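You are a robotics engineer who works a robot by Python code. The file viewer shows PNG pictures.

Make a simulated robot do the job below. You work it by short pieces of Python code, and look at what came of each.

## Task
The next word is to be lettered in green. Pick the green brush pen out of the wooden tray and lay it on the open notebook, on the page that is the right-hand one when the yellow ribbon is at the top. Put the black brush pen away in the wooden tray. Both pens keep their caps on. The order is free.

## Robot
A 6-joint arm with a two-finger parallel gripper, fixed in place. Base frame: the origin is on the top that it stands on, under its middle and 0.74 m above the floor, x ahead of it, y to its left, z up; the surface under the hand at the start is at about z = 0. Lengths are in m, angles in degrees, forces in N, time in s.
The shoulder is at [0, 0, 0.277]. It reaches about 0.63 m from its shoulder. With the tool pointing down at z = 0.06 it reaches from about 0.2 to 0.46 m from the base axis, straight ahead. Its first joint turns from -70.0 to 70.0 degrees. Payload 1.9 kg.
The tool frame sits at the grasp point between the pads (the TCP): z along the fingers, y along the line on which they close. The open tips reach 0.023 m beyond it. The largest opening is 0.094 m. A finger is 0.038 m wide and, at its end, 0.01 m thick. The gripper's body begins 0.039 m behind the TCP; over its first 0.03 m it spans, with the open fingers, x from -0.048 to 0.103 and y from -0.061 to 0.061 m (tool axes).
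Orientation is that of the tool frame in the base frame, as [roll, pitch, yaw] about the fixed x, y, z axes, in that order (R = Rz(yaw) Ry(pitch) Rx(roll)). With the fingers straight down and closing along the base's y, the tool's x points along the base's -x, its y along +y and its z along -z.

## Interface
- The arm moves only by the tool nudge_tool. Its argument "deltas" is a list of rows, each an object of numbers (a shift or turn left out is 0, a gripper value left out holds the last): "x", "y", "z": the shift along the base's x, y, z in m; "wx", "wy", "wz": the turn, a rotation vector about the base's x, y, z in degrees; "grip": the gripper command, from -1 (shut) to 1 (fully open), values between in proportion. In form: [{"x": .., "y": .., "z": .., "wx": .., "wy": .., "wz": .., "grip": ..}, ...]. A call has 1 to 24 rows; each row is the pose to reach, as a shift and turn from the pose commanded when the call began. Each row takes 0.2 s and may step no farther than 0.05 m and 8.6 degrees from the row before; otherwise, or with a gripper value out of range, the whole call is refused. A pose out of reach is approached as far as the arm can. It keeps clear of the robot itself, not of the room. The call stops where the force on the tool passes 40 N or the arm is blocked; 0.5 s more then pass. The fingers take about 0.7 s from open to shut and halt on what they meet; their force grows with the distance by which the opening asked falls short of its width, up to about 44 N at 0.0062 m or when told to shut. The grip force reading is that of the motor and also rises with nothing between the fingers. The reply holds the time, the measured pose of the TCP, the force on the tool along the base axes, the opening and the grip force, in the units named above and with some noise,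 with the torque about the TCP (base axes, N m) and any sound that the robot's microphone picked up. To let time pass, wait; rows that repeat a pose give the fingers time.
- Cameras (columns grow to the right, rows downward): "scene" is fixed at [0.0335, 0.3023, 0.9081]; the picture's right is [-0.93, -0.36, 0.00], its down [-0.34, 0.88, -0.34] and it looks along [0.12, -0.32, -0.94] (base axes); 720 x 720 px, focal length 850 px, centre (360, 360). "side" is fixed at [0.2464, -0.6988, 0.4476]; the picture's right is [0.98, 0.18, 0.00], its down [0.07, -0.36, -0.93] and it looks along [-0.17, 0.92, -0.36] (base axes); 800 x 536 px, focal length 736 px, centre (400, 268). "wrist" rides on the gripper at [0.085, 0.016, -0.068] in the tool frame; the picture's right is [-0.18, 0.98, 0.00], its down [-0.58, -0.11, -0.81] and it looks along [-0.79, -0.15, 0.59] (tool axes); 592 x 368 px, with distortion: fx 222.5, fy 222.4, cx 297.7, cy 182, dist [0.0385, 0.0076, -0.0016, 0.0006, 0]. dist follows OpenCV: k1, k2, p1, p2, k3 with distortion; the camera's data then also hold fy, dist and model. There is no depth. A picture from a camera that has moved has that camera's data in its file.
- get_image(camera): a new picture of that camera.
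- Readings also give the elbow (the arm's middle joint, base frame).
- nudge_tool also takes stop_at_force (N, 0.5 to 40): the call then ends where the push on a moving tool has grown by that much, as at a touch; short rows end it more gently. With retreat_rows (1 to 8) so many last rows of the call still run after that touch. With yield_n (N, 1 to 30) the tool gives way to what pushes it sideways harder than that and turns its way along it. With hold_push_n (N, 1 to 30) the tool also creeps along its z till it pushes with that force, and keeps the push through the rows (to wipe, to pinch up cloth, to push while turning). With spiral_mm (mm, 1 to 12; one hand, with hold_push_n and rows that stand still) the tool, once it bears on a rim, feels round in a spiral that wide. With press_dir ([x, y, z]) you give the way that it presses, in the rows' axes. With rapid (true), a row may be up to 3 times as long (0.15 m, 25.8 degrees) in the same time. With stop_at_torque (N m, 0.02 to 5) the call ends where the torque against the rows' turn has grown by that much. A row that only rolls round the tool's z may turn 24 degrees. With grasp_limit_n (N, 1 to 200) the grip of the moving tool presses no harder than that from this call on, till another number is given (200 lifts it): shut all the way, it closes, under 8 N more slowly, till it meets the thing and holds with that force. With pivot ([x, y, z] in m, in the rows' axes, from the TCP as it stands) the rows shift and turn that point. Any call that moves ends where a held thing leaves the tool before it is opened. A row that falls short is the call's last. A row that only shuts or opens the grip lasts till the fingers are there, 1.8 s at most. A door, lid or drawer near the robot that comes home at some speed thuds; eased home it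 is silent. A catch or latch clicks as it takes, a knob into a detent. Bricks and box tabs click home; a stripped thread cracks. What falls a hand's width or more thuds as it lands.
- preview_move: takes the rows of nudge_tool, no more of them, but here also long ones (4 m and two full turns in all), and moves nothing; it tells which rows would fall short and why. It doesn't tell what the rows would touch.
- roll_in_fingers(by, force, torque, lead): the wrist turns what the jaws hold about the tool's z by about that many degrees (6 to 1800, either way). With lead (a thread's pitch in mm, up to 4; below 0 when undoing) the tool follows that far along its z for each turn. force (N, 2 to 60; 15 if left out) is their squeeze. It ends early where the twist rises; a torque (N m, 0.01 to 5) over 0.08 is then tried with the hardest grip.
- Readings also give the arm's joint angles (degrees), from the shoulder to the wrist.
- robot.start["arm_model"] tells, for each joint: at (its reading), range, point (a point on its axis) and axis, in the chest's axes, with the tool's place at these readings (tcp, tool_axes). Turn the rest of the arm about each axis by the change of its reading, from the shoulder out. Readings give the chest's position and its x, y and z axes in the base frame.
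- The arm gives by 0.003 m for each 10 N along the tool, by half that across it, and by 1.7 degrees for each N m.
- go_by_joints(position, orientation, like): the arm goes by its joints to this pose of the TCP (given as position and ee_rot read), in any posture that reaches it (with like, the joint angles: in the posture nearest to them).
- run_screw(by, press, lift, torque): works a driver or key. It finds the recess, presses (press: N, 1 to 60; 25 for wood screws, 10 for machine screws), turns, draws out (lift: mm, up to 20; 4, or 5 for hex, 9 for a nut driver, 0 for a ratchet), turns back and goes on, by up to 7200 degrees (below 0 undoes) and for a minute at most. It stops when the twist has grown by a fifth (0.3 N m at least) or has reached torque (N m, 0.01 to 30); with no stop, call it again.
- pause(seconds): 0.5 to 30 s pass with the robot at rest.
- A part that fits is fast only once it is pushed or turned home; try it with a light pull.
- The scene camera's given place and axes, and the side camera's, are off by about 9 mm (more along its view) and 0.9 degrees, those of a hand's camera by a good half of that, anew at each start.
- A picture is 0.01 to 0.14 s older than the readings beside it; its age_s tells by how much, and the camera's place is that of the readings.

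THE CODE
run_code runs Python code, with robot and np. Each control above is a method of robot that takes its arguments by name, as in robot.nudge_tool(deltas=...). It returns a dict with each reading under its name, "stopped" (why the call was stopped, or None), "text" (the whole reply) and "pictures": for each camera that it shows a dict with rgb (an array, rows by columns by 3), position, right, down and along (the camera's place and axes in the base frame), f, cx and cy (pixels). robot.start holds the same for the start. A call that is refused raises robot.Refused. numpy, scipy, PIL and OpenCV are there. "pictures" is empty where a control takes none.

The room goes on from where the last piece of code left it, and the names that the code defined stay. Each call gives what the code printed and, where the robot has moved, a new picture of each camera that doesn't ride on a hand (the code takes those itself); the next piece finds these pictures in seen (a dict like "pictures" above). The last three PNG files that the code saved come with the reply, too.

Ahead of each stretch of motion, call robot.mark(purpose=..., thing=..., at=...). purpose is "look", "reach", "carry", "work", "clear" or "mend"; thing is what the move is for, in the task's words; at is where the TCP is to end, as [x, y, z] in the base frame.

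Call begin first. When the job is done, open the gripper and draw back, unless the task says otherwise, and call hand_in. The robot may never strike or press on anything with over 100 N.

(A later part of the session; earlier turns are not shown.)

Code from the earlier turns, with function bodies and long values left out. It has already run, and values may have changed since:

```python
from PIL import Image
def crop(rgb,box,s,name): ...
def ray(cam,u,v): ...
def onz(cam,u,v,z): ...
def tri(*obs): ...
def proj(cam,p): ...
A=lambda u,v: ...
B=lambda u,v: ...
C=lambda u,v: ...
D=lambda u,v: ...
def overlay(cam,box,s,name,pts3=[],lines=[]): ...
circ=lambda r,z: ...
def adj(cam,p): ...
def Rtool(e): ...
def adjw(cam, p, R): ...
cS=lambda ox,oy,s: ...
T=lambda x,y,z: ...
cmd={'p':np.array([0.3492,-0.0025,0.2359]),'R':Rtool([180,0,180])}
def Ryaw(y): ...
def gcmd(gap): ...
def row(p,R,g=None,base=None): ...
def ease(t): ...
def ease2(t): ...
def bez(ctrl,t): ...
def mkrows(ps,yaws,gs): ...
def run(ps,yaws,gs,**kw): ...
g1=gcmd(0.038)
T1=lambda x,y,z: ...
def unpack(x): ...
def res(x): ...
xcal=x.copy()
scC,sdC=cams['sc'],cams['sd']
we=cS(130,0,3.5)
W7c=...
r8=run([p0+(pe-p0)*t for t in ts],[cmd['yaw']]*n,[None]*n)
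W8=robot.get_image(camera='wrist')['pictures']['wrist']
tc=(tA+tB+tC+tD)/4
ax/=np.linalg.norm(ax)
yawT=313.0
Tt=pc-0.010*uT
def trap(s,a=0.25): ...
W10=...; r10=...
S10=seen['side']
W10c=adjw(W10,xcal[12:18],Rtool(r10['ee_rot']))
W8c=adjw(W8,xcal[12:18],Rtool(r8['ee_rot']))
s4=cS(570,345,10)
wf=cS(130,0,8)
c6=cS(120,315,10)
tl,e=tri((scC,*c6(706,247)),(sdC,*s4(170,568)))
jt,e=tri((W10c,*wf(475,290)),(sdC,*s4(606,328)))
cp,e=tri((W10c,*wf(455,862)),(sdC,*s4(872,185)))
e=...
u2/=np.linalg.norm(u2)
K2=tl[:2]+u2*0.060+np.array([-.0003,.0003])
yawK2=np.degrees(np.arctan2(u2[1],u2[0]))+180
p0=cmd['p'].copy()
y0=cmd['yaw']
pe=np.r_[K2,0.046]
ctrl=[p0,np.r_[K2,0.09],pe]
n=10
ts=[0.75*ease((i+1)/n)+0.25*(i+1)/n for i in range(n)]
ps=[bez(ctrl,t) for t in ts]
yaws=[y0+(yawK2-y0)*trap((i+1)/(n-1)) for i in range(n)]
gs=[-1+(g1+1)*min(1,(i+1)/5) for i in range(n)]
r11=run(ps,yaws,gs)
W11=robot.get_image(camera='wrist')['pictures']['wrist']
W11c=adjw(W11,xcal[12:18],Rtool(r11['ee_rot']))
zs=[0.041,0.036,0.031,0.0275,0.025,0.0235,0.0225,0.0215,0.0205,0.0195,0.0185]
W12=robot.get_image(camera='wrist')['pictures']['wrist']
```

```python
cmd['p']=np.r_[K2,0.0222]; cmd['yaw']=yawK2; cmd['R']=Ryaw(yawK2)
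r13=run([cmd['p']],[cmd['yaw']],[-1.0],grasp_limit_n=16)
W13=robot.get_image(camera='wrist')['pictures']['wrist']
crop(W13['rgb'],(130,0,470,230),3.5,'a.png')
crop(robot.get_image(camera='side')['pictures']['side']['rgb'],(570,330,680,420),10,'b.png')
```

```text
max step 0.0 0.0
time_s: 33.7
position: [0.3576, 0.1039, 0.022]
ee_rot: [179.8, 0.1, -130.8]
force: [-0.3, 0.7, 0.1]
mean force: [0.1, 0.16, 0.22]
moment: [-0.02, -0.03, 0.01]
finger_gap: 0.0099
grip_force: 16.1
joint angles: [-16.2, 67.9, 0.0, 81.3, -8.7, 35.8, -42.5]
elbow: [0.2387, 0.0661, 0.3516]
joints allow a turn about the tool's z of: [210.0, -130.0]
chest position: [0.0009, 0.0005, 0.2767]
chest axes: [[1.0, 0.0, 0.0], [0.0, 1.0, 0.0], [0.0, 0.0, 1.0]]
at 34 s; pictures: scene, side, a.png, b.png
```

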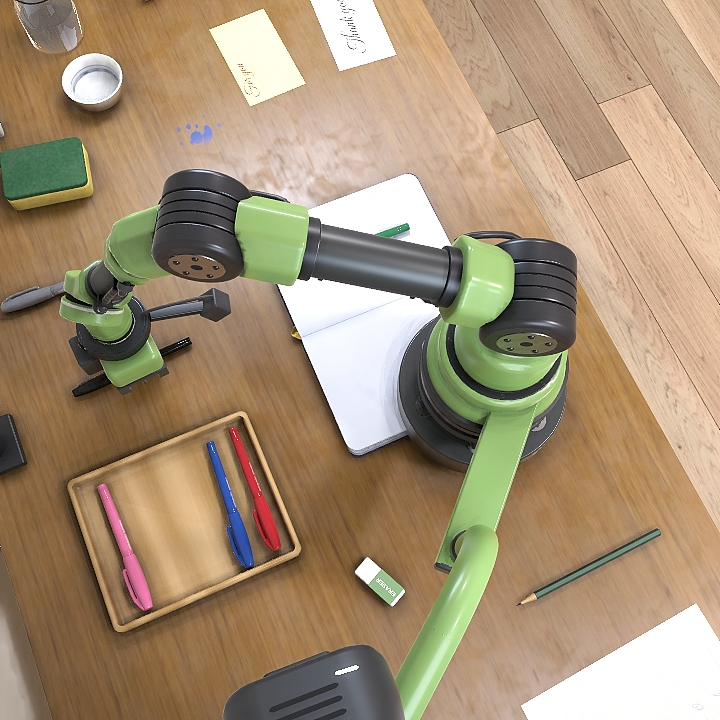

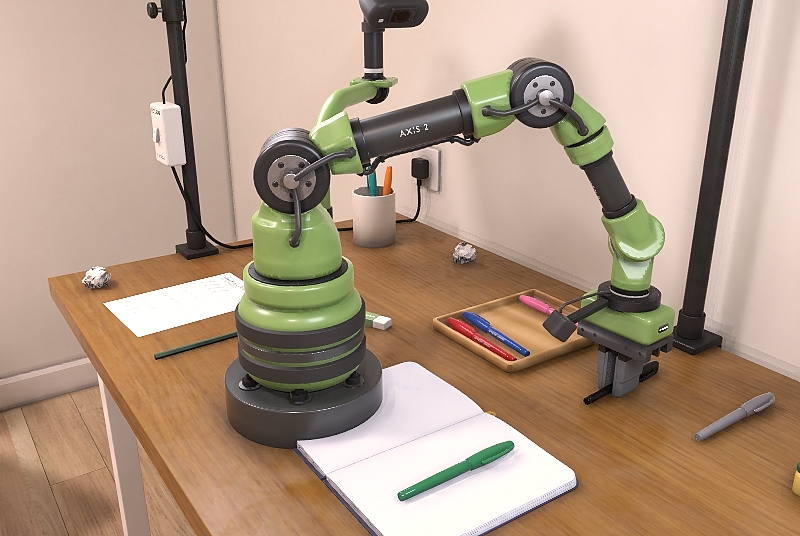

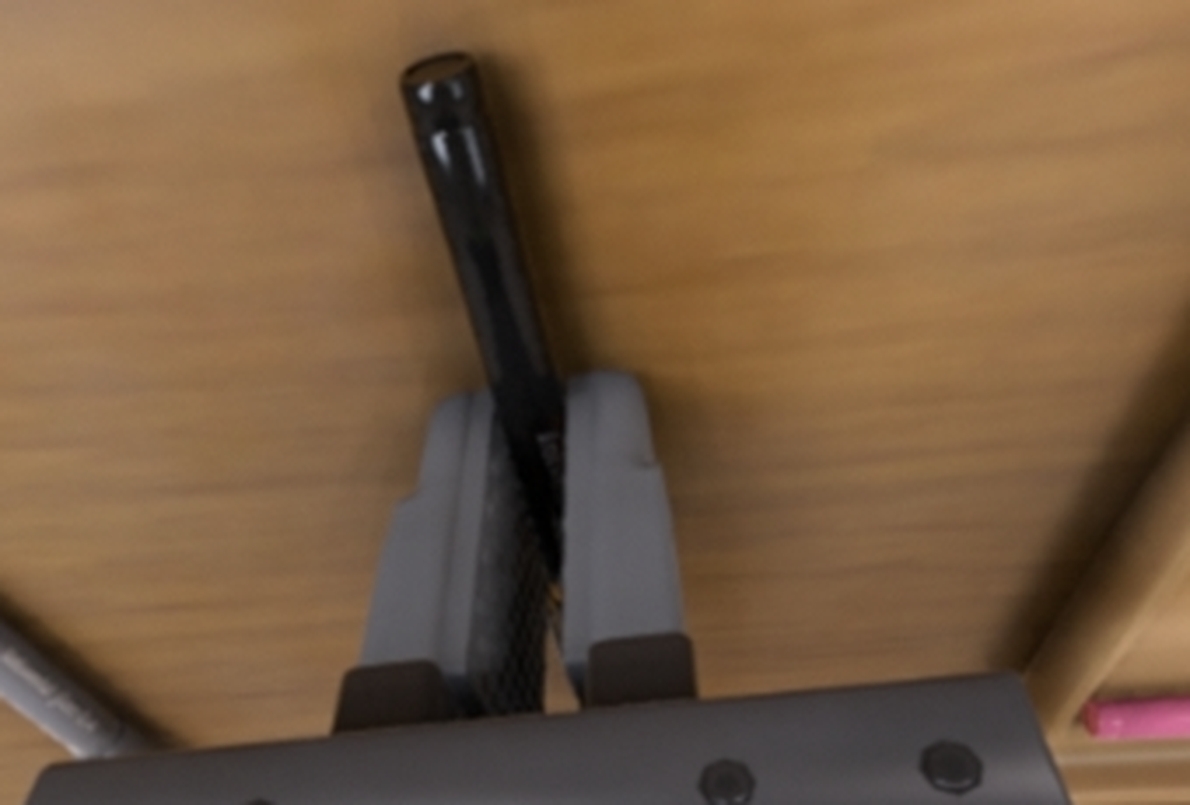

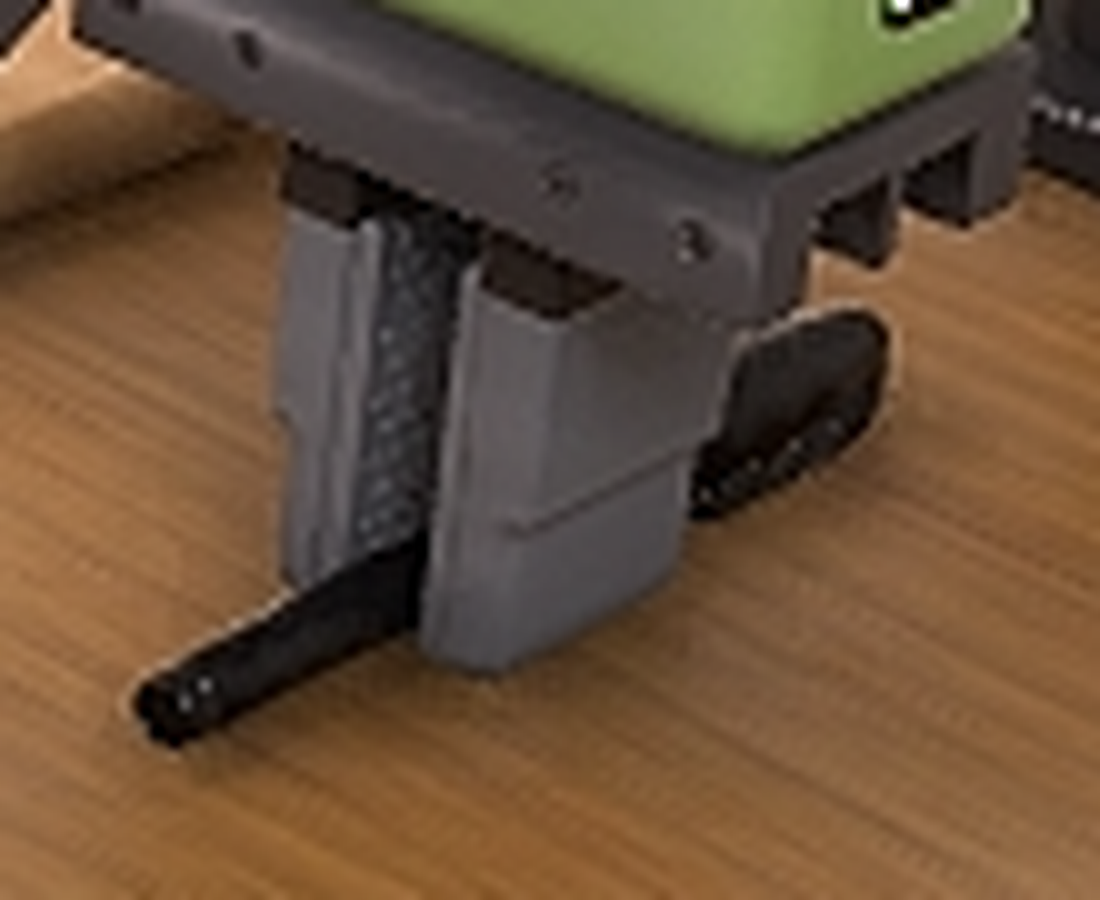

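```python
p0=cmd['p'].copy(); y0=cmd['yaw']; pe=np.r_[Tt,0.047]
ctrl=[p0,p0+[0,0,0.05],np.r_[(p0[:2]+Tt)/2,0.085],np.r_[Tt,0.08],pe]
n=23; ts=[0.8*ease((i+1)/n)+0.2*(i+1)/n for i in range(n)]
ps=[bez(ctrl,t) for t in ts]
yaws=[y0+(yawT-y0)*trap((i+1-3)/(n-5)) for i in range(n)]
for p,y in zip(ps,yaws):
    uu=np.array([np.cos(np.radians(y-180)),np.sin(np.radians(y-180))])
    print(p,round(y,1),'cap end along tray axis',round((p[:2]+0.08*uu-tc[:2])@ax,3))
pv=robot.preview_move(deltas=mkrows(ps,yaws,[None]*n))['text']; print(pv)
if 'every row is in reach' in pv:
    robot.mark(purpose='carry',thing='black brush pen',at=[float(Tt[0]),float(Tt[1]),0.027])
    r14=run(ps,yaws,[None]*n)
    W14=robot.get_image(camera='wrist')['pictures']['wrist']
    crop(W14['rgb'],(0,0,592,368),2.2,'a.png')
    crop(robot.get_image(camera='side')['pictures']['side']['rgb'],(425,260,625,385),6,'b.png')
```

```text
[0.3576 0.1049 0.0246] 229.5 cap end along tray axis -0.173
[0.3573 0.1053 0.0284] 229.5 cap end along tray axis -0.172
[0.3566 0.1062 0.0333] 229.5 cap end along tray axis -0.171
[0.3551 0.1081 0.0389] 230.2 cap end along tray axis -0.168
[0.3526 0.1114 0.0451] 232.2 cap end along tray axis -0.161
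[0.3488 0.1162 0.0513] 235.7 cap end along tray axis -0.15
[0.3436 0.1229 0.0573] 240.5 cap end along tray axis -0.135
[0.337  0.1314 0.0627] 246.5 cap end along tray axis -0.116
[0.3291 0.1416 0.0674] 252.7 cap end along tray axis -0.096
[0.3201 0.1531 0.071 ] 258.9 cap end along tray axis -0.074
[0.3105 0.1655 0.0735] 265.1 cap end along tray axis -0.051
[0.3006 0.1782 0.0747] 271.2 cap end along tray axis -0.029
[0.2909 0.1906 0.0748] 277.4 cap end along tray axis -0.008
[0.2819 0.2021 0.0738] 283.6 cap end along tray axis 0.012
[0.274  0.2123 0.0717] 289.8 cap end along tray axis 0.028
[0.2674 0.2207 0.0689] 296.0 cap end along tray axis 0.042
[0.2622 0.2274 0.0655] 302.0 cap end along tray axis 0.053
[0.2584 0.2323 0.0617] 306.8 cap end along tray axis 0.06
[0.2559 0.2355 0.0579] 310.3 cap end along tray axis 0.065
[0.2544 0.2374 0.0542] 312.3 cap end along tray axis 0.068
[0.2537 0.2384 0.0511] 313.0 cap end along tray axis 0.069
[0.2534 0.2387 0.0486] 313.0 cap end along tray axis 0.069
[0.2534 0.2388 0.047 ] 313.0 cap end along tray axis 0.069
max step 0.0161 6.19
every row is in reach
max step 0.0161 6.19
time_s: 38.7
position: [0.2526, 0.2379, 0.0475]
ee_rot: [180.0, -0.2, -47.2]
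force: [0.6, -0.2, 0.7]
moment: [-0.02, -0.03, 0.01]
finger_gap: 0.0099
grip_force: 15.8
joint angles: [-43.4, 60.0, 0.0, 93.5, -8.3, 30.8, -96.8]
elbow: [0.1696, 0.1615, 0.3858]
joints allow a turn about the tool's z of: [270.0, -70.0]
chest position: [0.0009, 0.0005, 0.2767]
chest axes: [[1.0, 0.0, 0.0], [0.0, 1.0, 0.0], [0.0, 0.0, 1.0]]
at 39 s; pictures: scene, side, a.png, b.png
```

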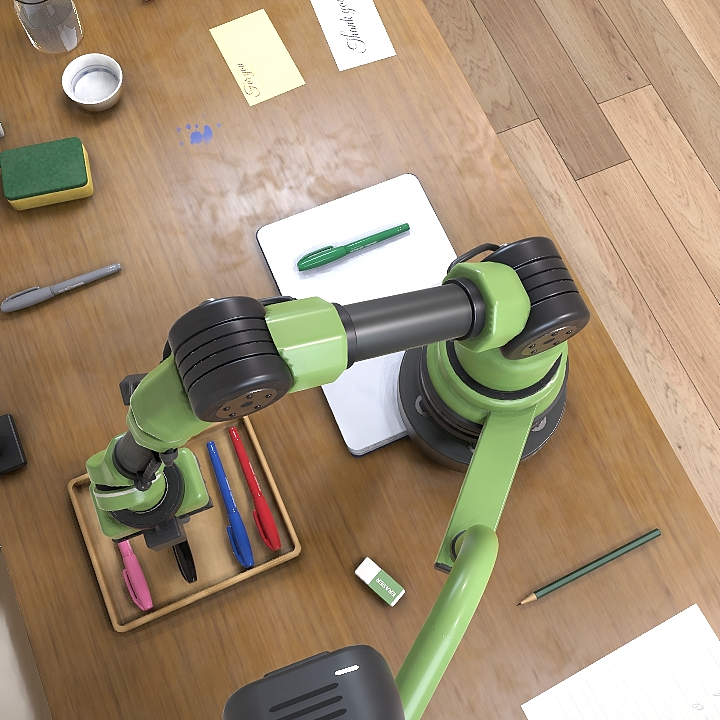

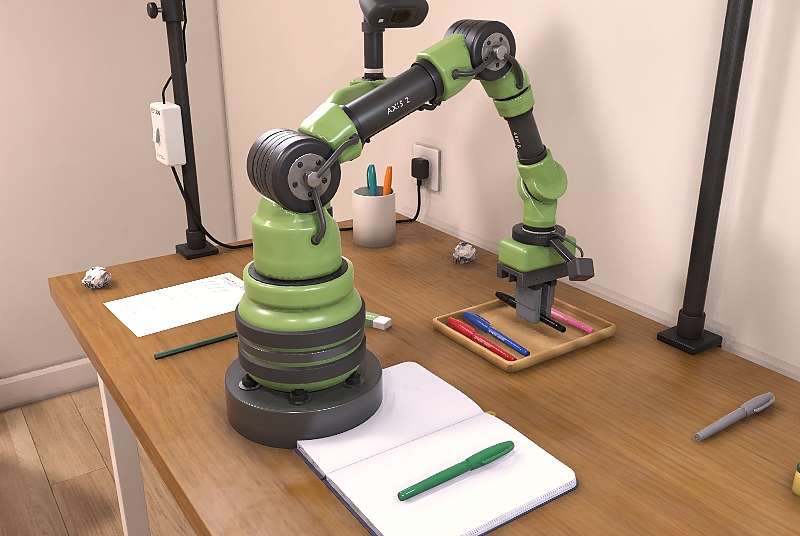

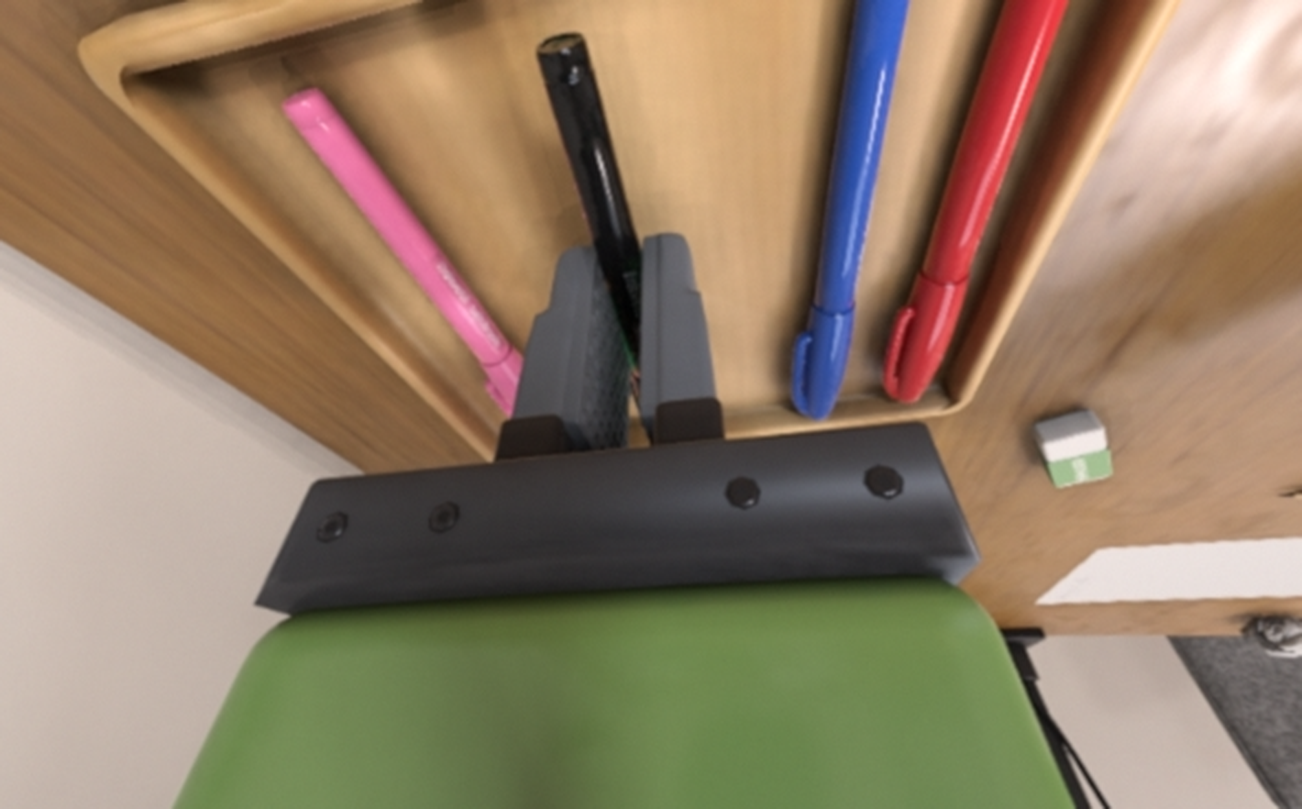

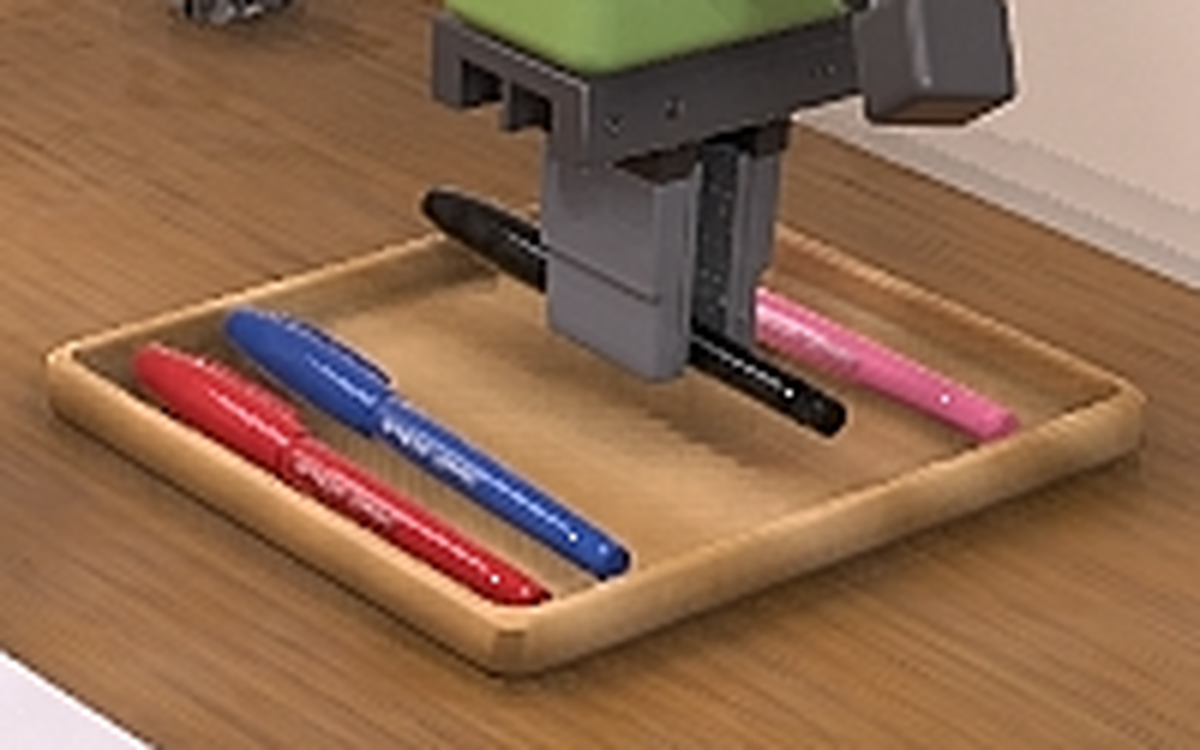

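```python
zs=[0.042,0.037,0.033,0.0305,0.029,0.0277,0.0265,0.0253,0.0241,0.023]
r15=run([np.r_[Tt,z] for z in zs],[cmd['yaw']]*len(zs),[None]*len(zs),stop_at_force=2.0)
W15=robot.get_image(camera='wrist')['pictures']['wrist']
crop(W15['rgb'],(0,0,592,368),2.2,'a.png')
crop(robot.get_image(camera='side')['pictures']['side']['rgb'],(425,260,625,385),6,'b.png')
```

```text
max step 0.005 0.0
time_s: 41.2
position: [0.2521, 0.2384, 0.0276]
ee_rot: [180.0, -0.1, -47.2]
force: [0.2, -0.4, 0.4]
moment: [0.0, 0.0, 0.0]
finger_gap: 0.0099
grip_force: 16.7
joint angles: [-43.5, 63.9, 0.0, 91.8, -7.5, 28.2, -96.2]
elbow: [0.1767, 0.1679, 0.3694]
joints allow a turn about the tool's z of: [270.0, -70.0]
chest position: [0.0009, 0.0005, 0.2767]
chest axes: [[1.0, 0.0, 0.0], [0.0, 1.0, 0.0], [0.0, 0.0, 1.0]]
stopped in row 10: the force on the tool changed by as much as was asked; the commanded pose now lies on the row's line, as far along as the tool got
at 41 s; pictures: scene, side, a.png, b.png
```

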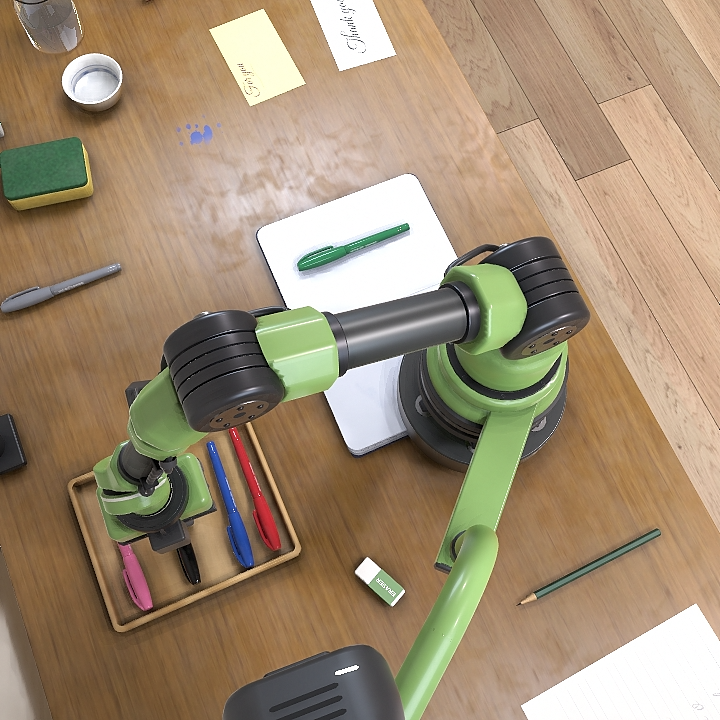

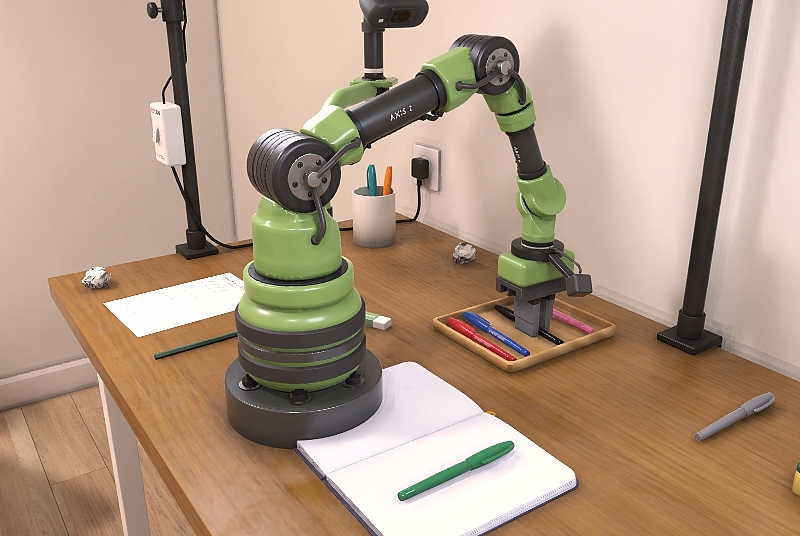

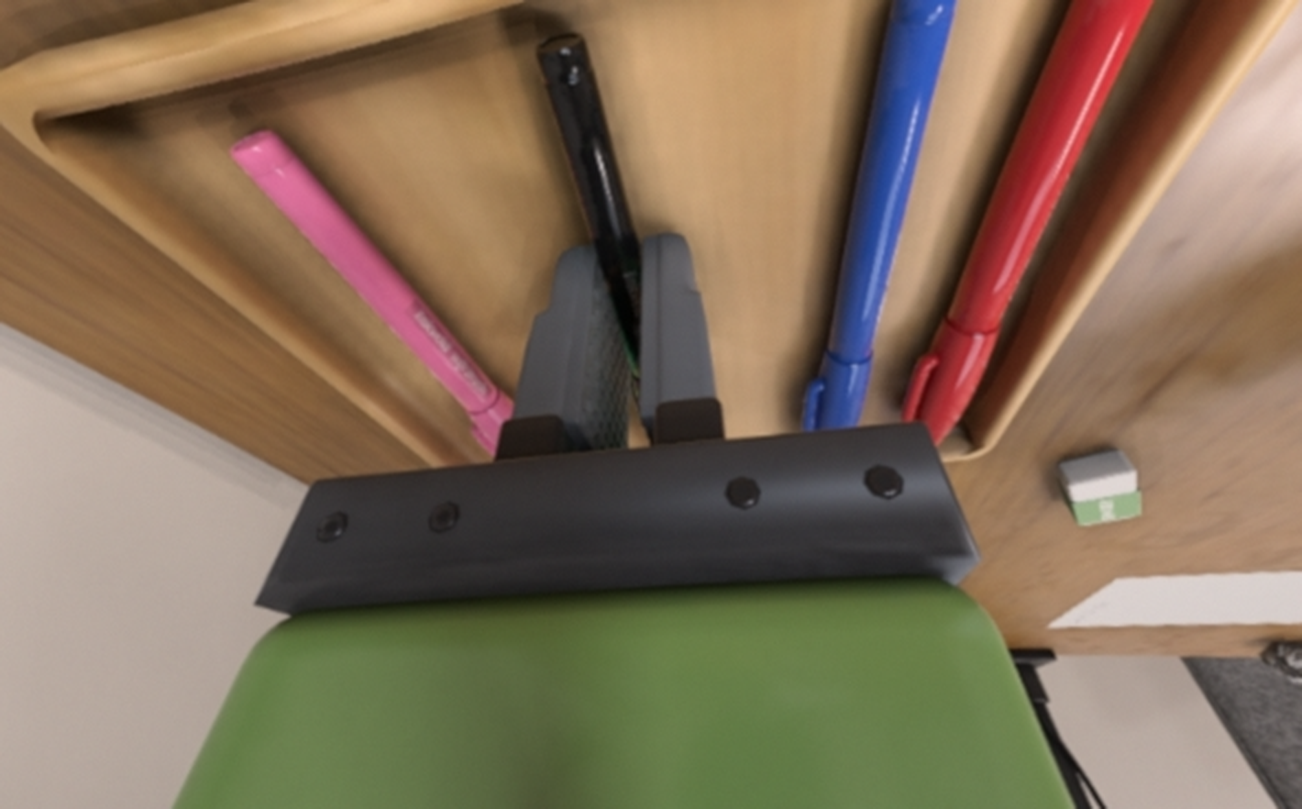

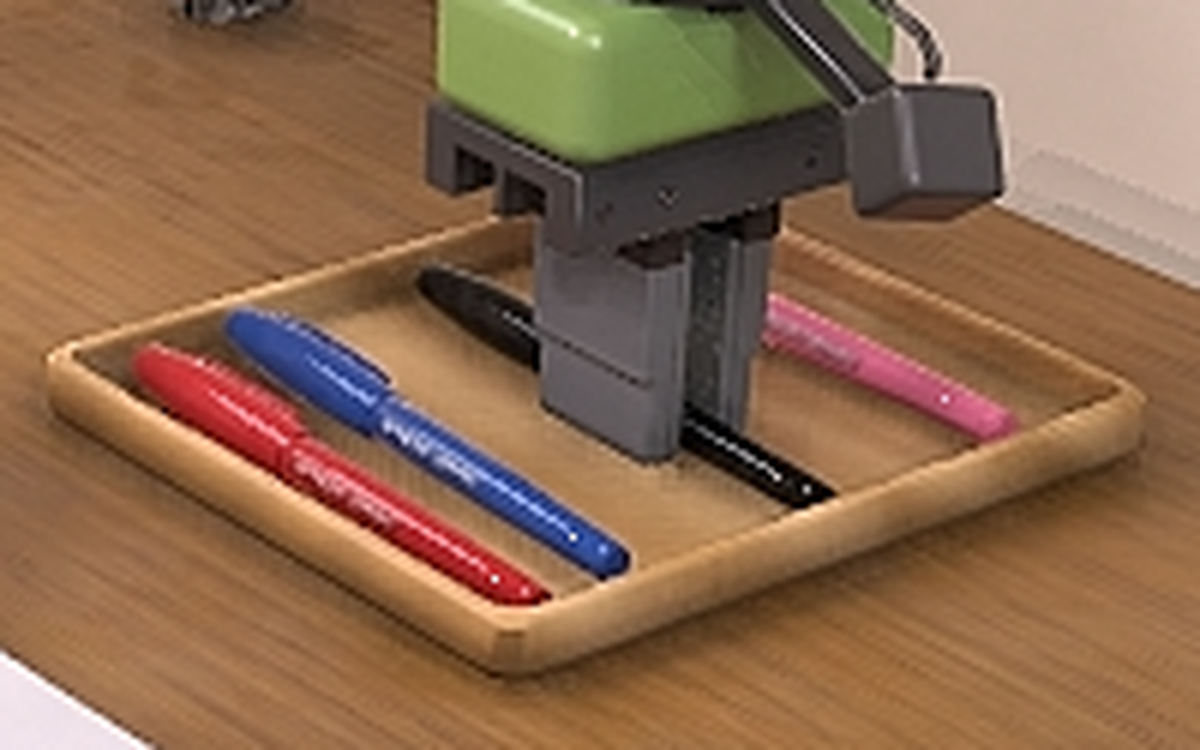

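```python
cmd['p']=np.r_[Tt,0.0276]; cmd['yaw']=yawT; cmd['R']=Ryaw(yawT)
p0=cmd['p'].copy(); pe=np.array([0.275,0.195,0.18])
ctrl=[p0,p0+[0,0,0.10],pe]
n=10; ts=[0.85*ease((i+1)/n)+0.15*(i+1)/n for i in range(n)]
ps=[p0]+[bez(ctrl,t) for t in ts]
gs=[g1]+[g1+(1-g1)*float(np.clip((p[2]-0.075)/0.08,0,1)) for p in ps[1:]]
robot.mark(purpose='clear',thing='black brush pen',at=[float(v) for v in pe])
r16=run(ps,[yawT]*len(ps),gs)
W16=robot.get_image(camera='wrist')['pictures']['wrist']
crop(W16['rgb'],(0,0,592,368),2.2,'a.png')
crop(robot.get_image(camera='side')['pictures']['side']['rgb'],(280,270,680,536),3.2,'b.png')
crop(robot.get_image(camera='scene')['pictures']['scene']['rgb'],(40,160,480,650),2.4,'c.png')
```

```text
max step 0.0241 0.0
time_s: 44.2
position: [0.2752, 0.1929, 0.1785]
ee_rot: [-179.9, -0.1, -47.3]
force: [-1.2, -0.8, 0.9]
moment: [-0.02, -0.01, 0.03]
finger_gap: 0.0938
grip_force: 0.0
joint angles: [-35.2, 36.6, 0.0, 97.5, -14.2, 53.3, -111.5]
elbow: [0.1428, 0.0986, 0.4694]
joints allow a turn about the tool's z of: [280.0, -60.0]
chest position: [0.0009, 0.0005, 0.2767]
chest axes: [[1.0, 0.0, 0.0], [0.0, 1.0, 0.0], [0.0, 0.0, 1.0]]
at 44 s; pictures: scene, side, a.png, b.png, c.png
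```

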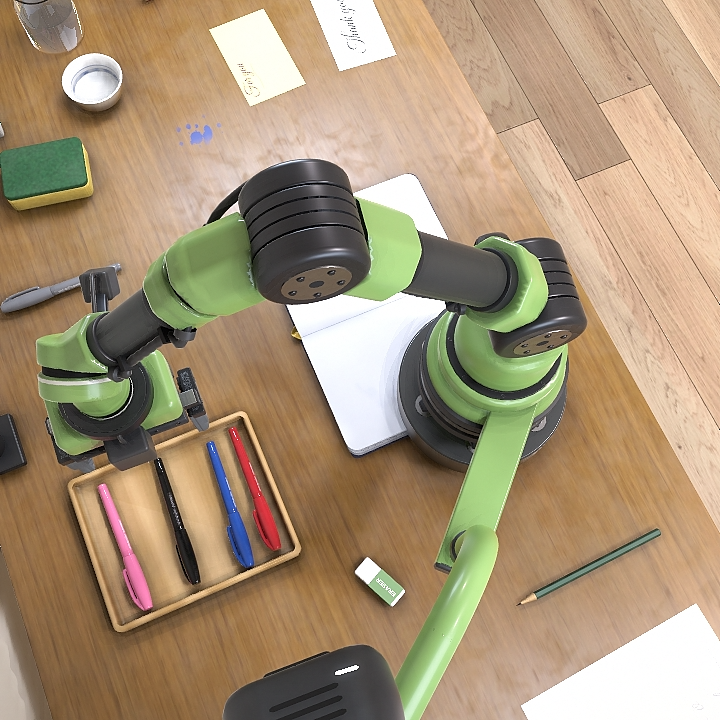

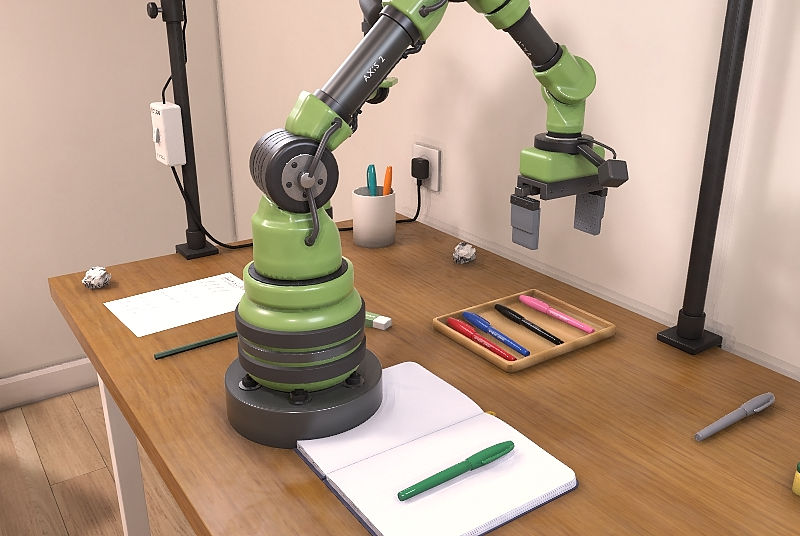

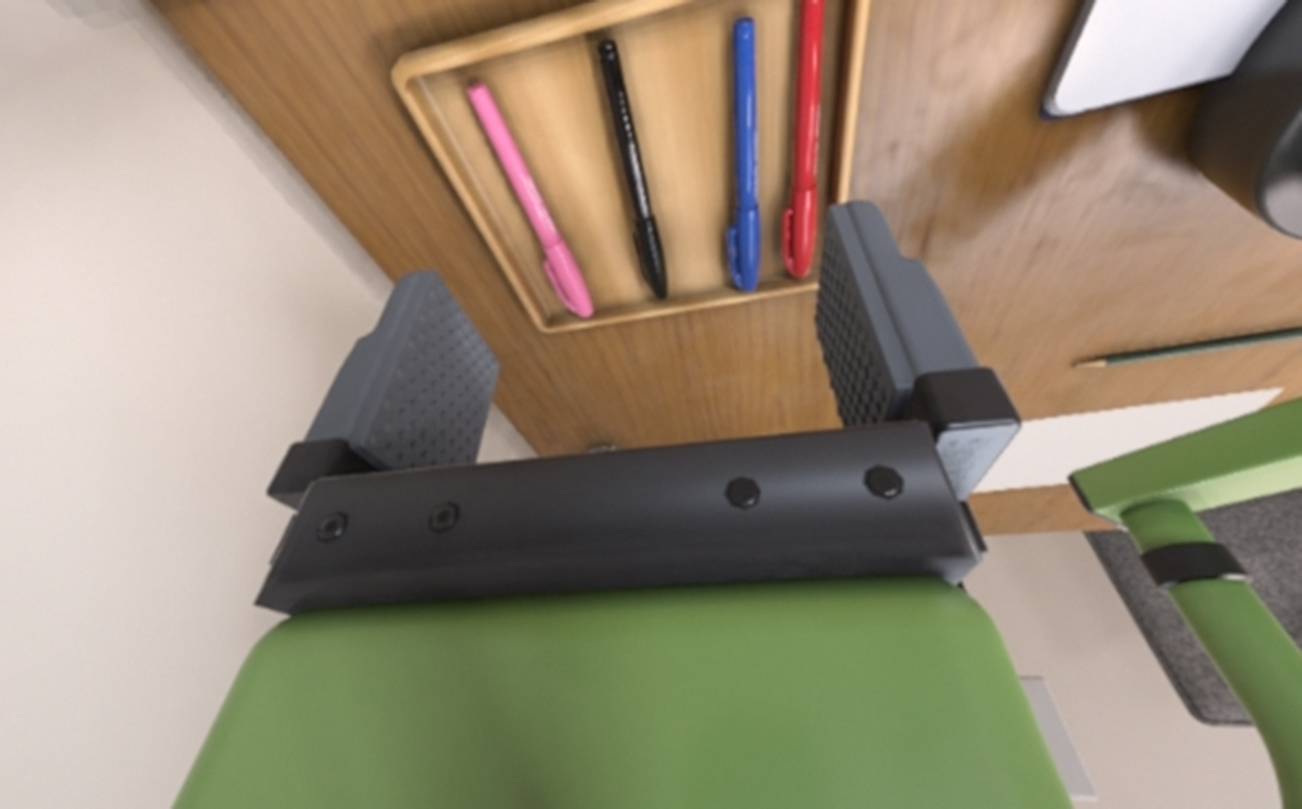

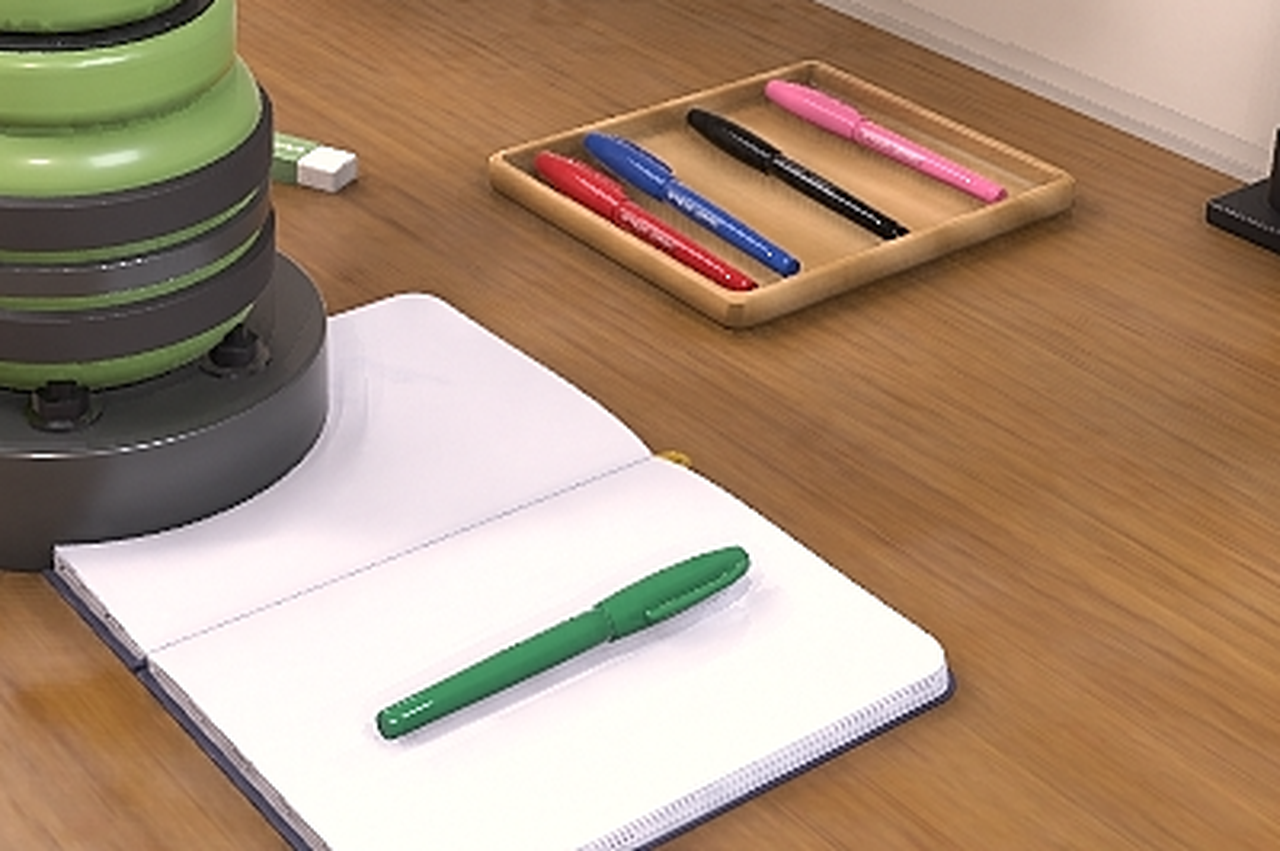

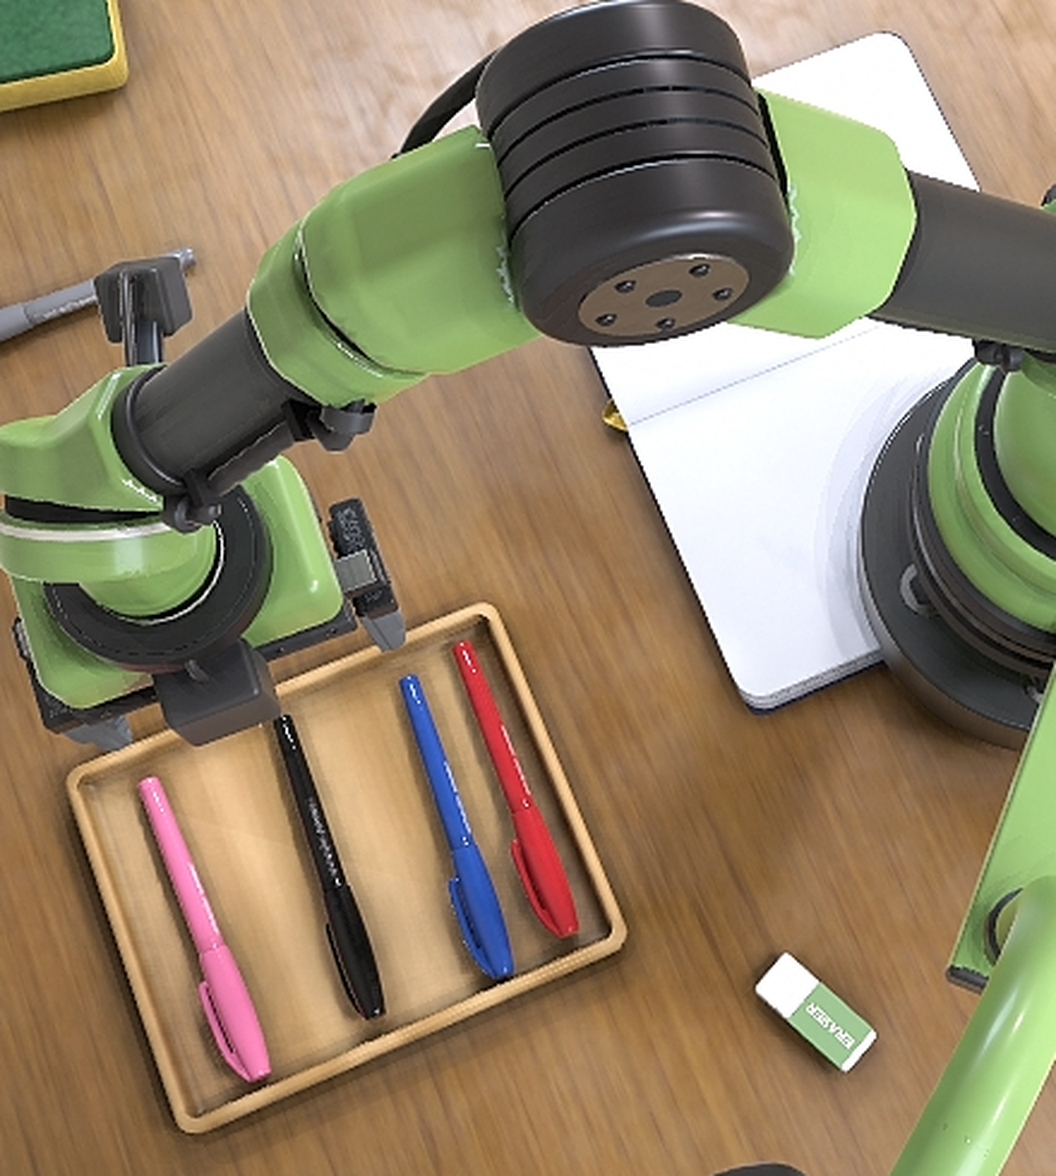

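Request:
hand_in()

```text
Handed in.
```

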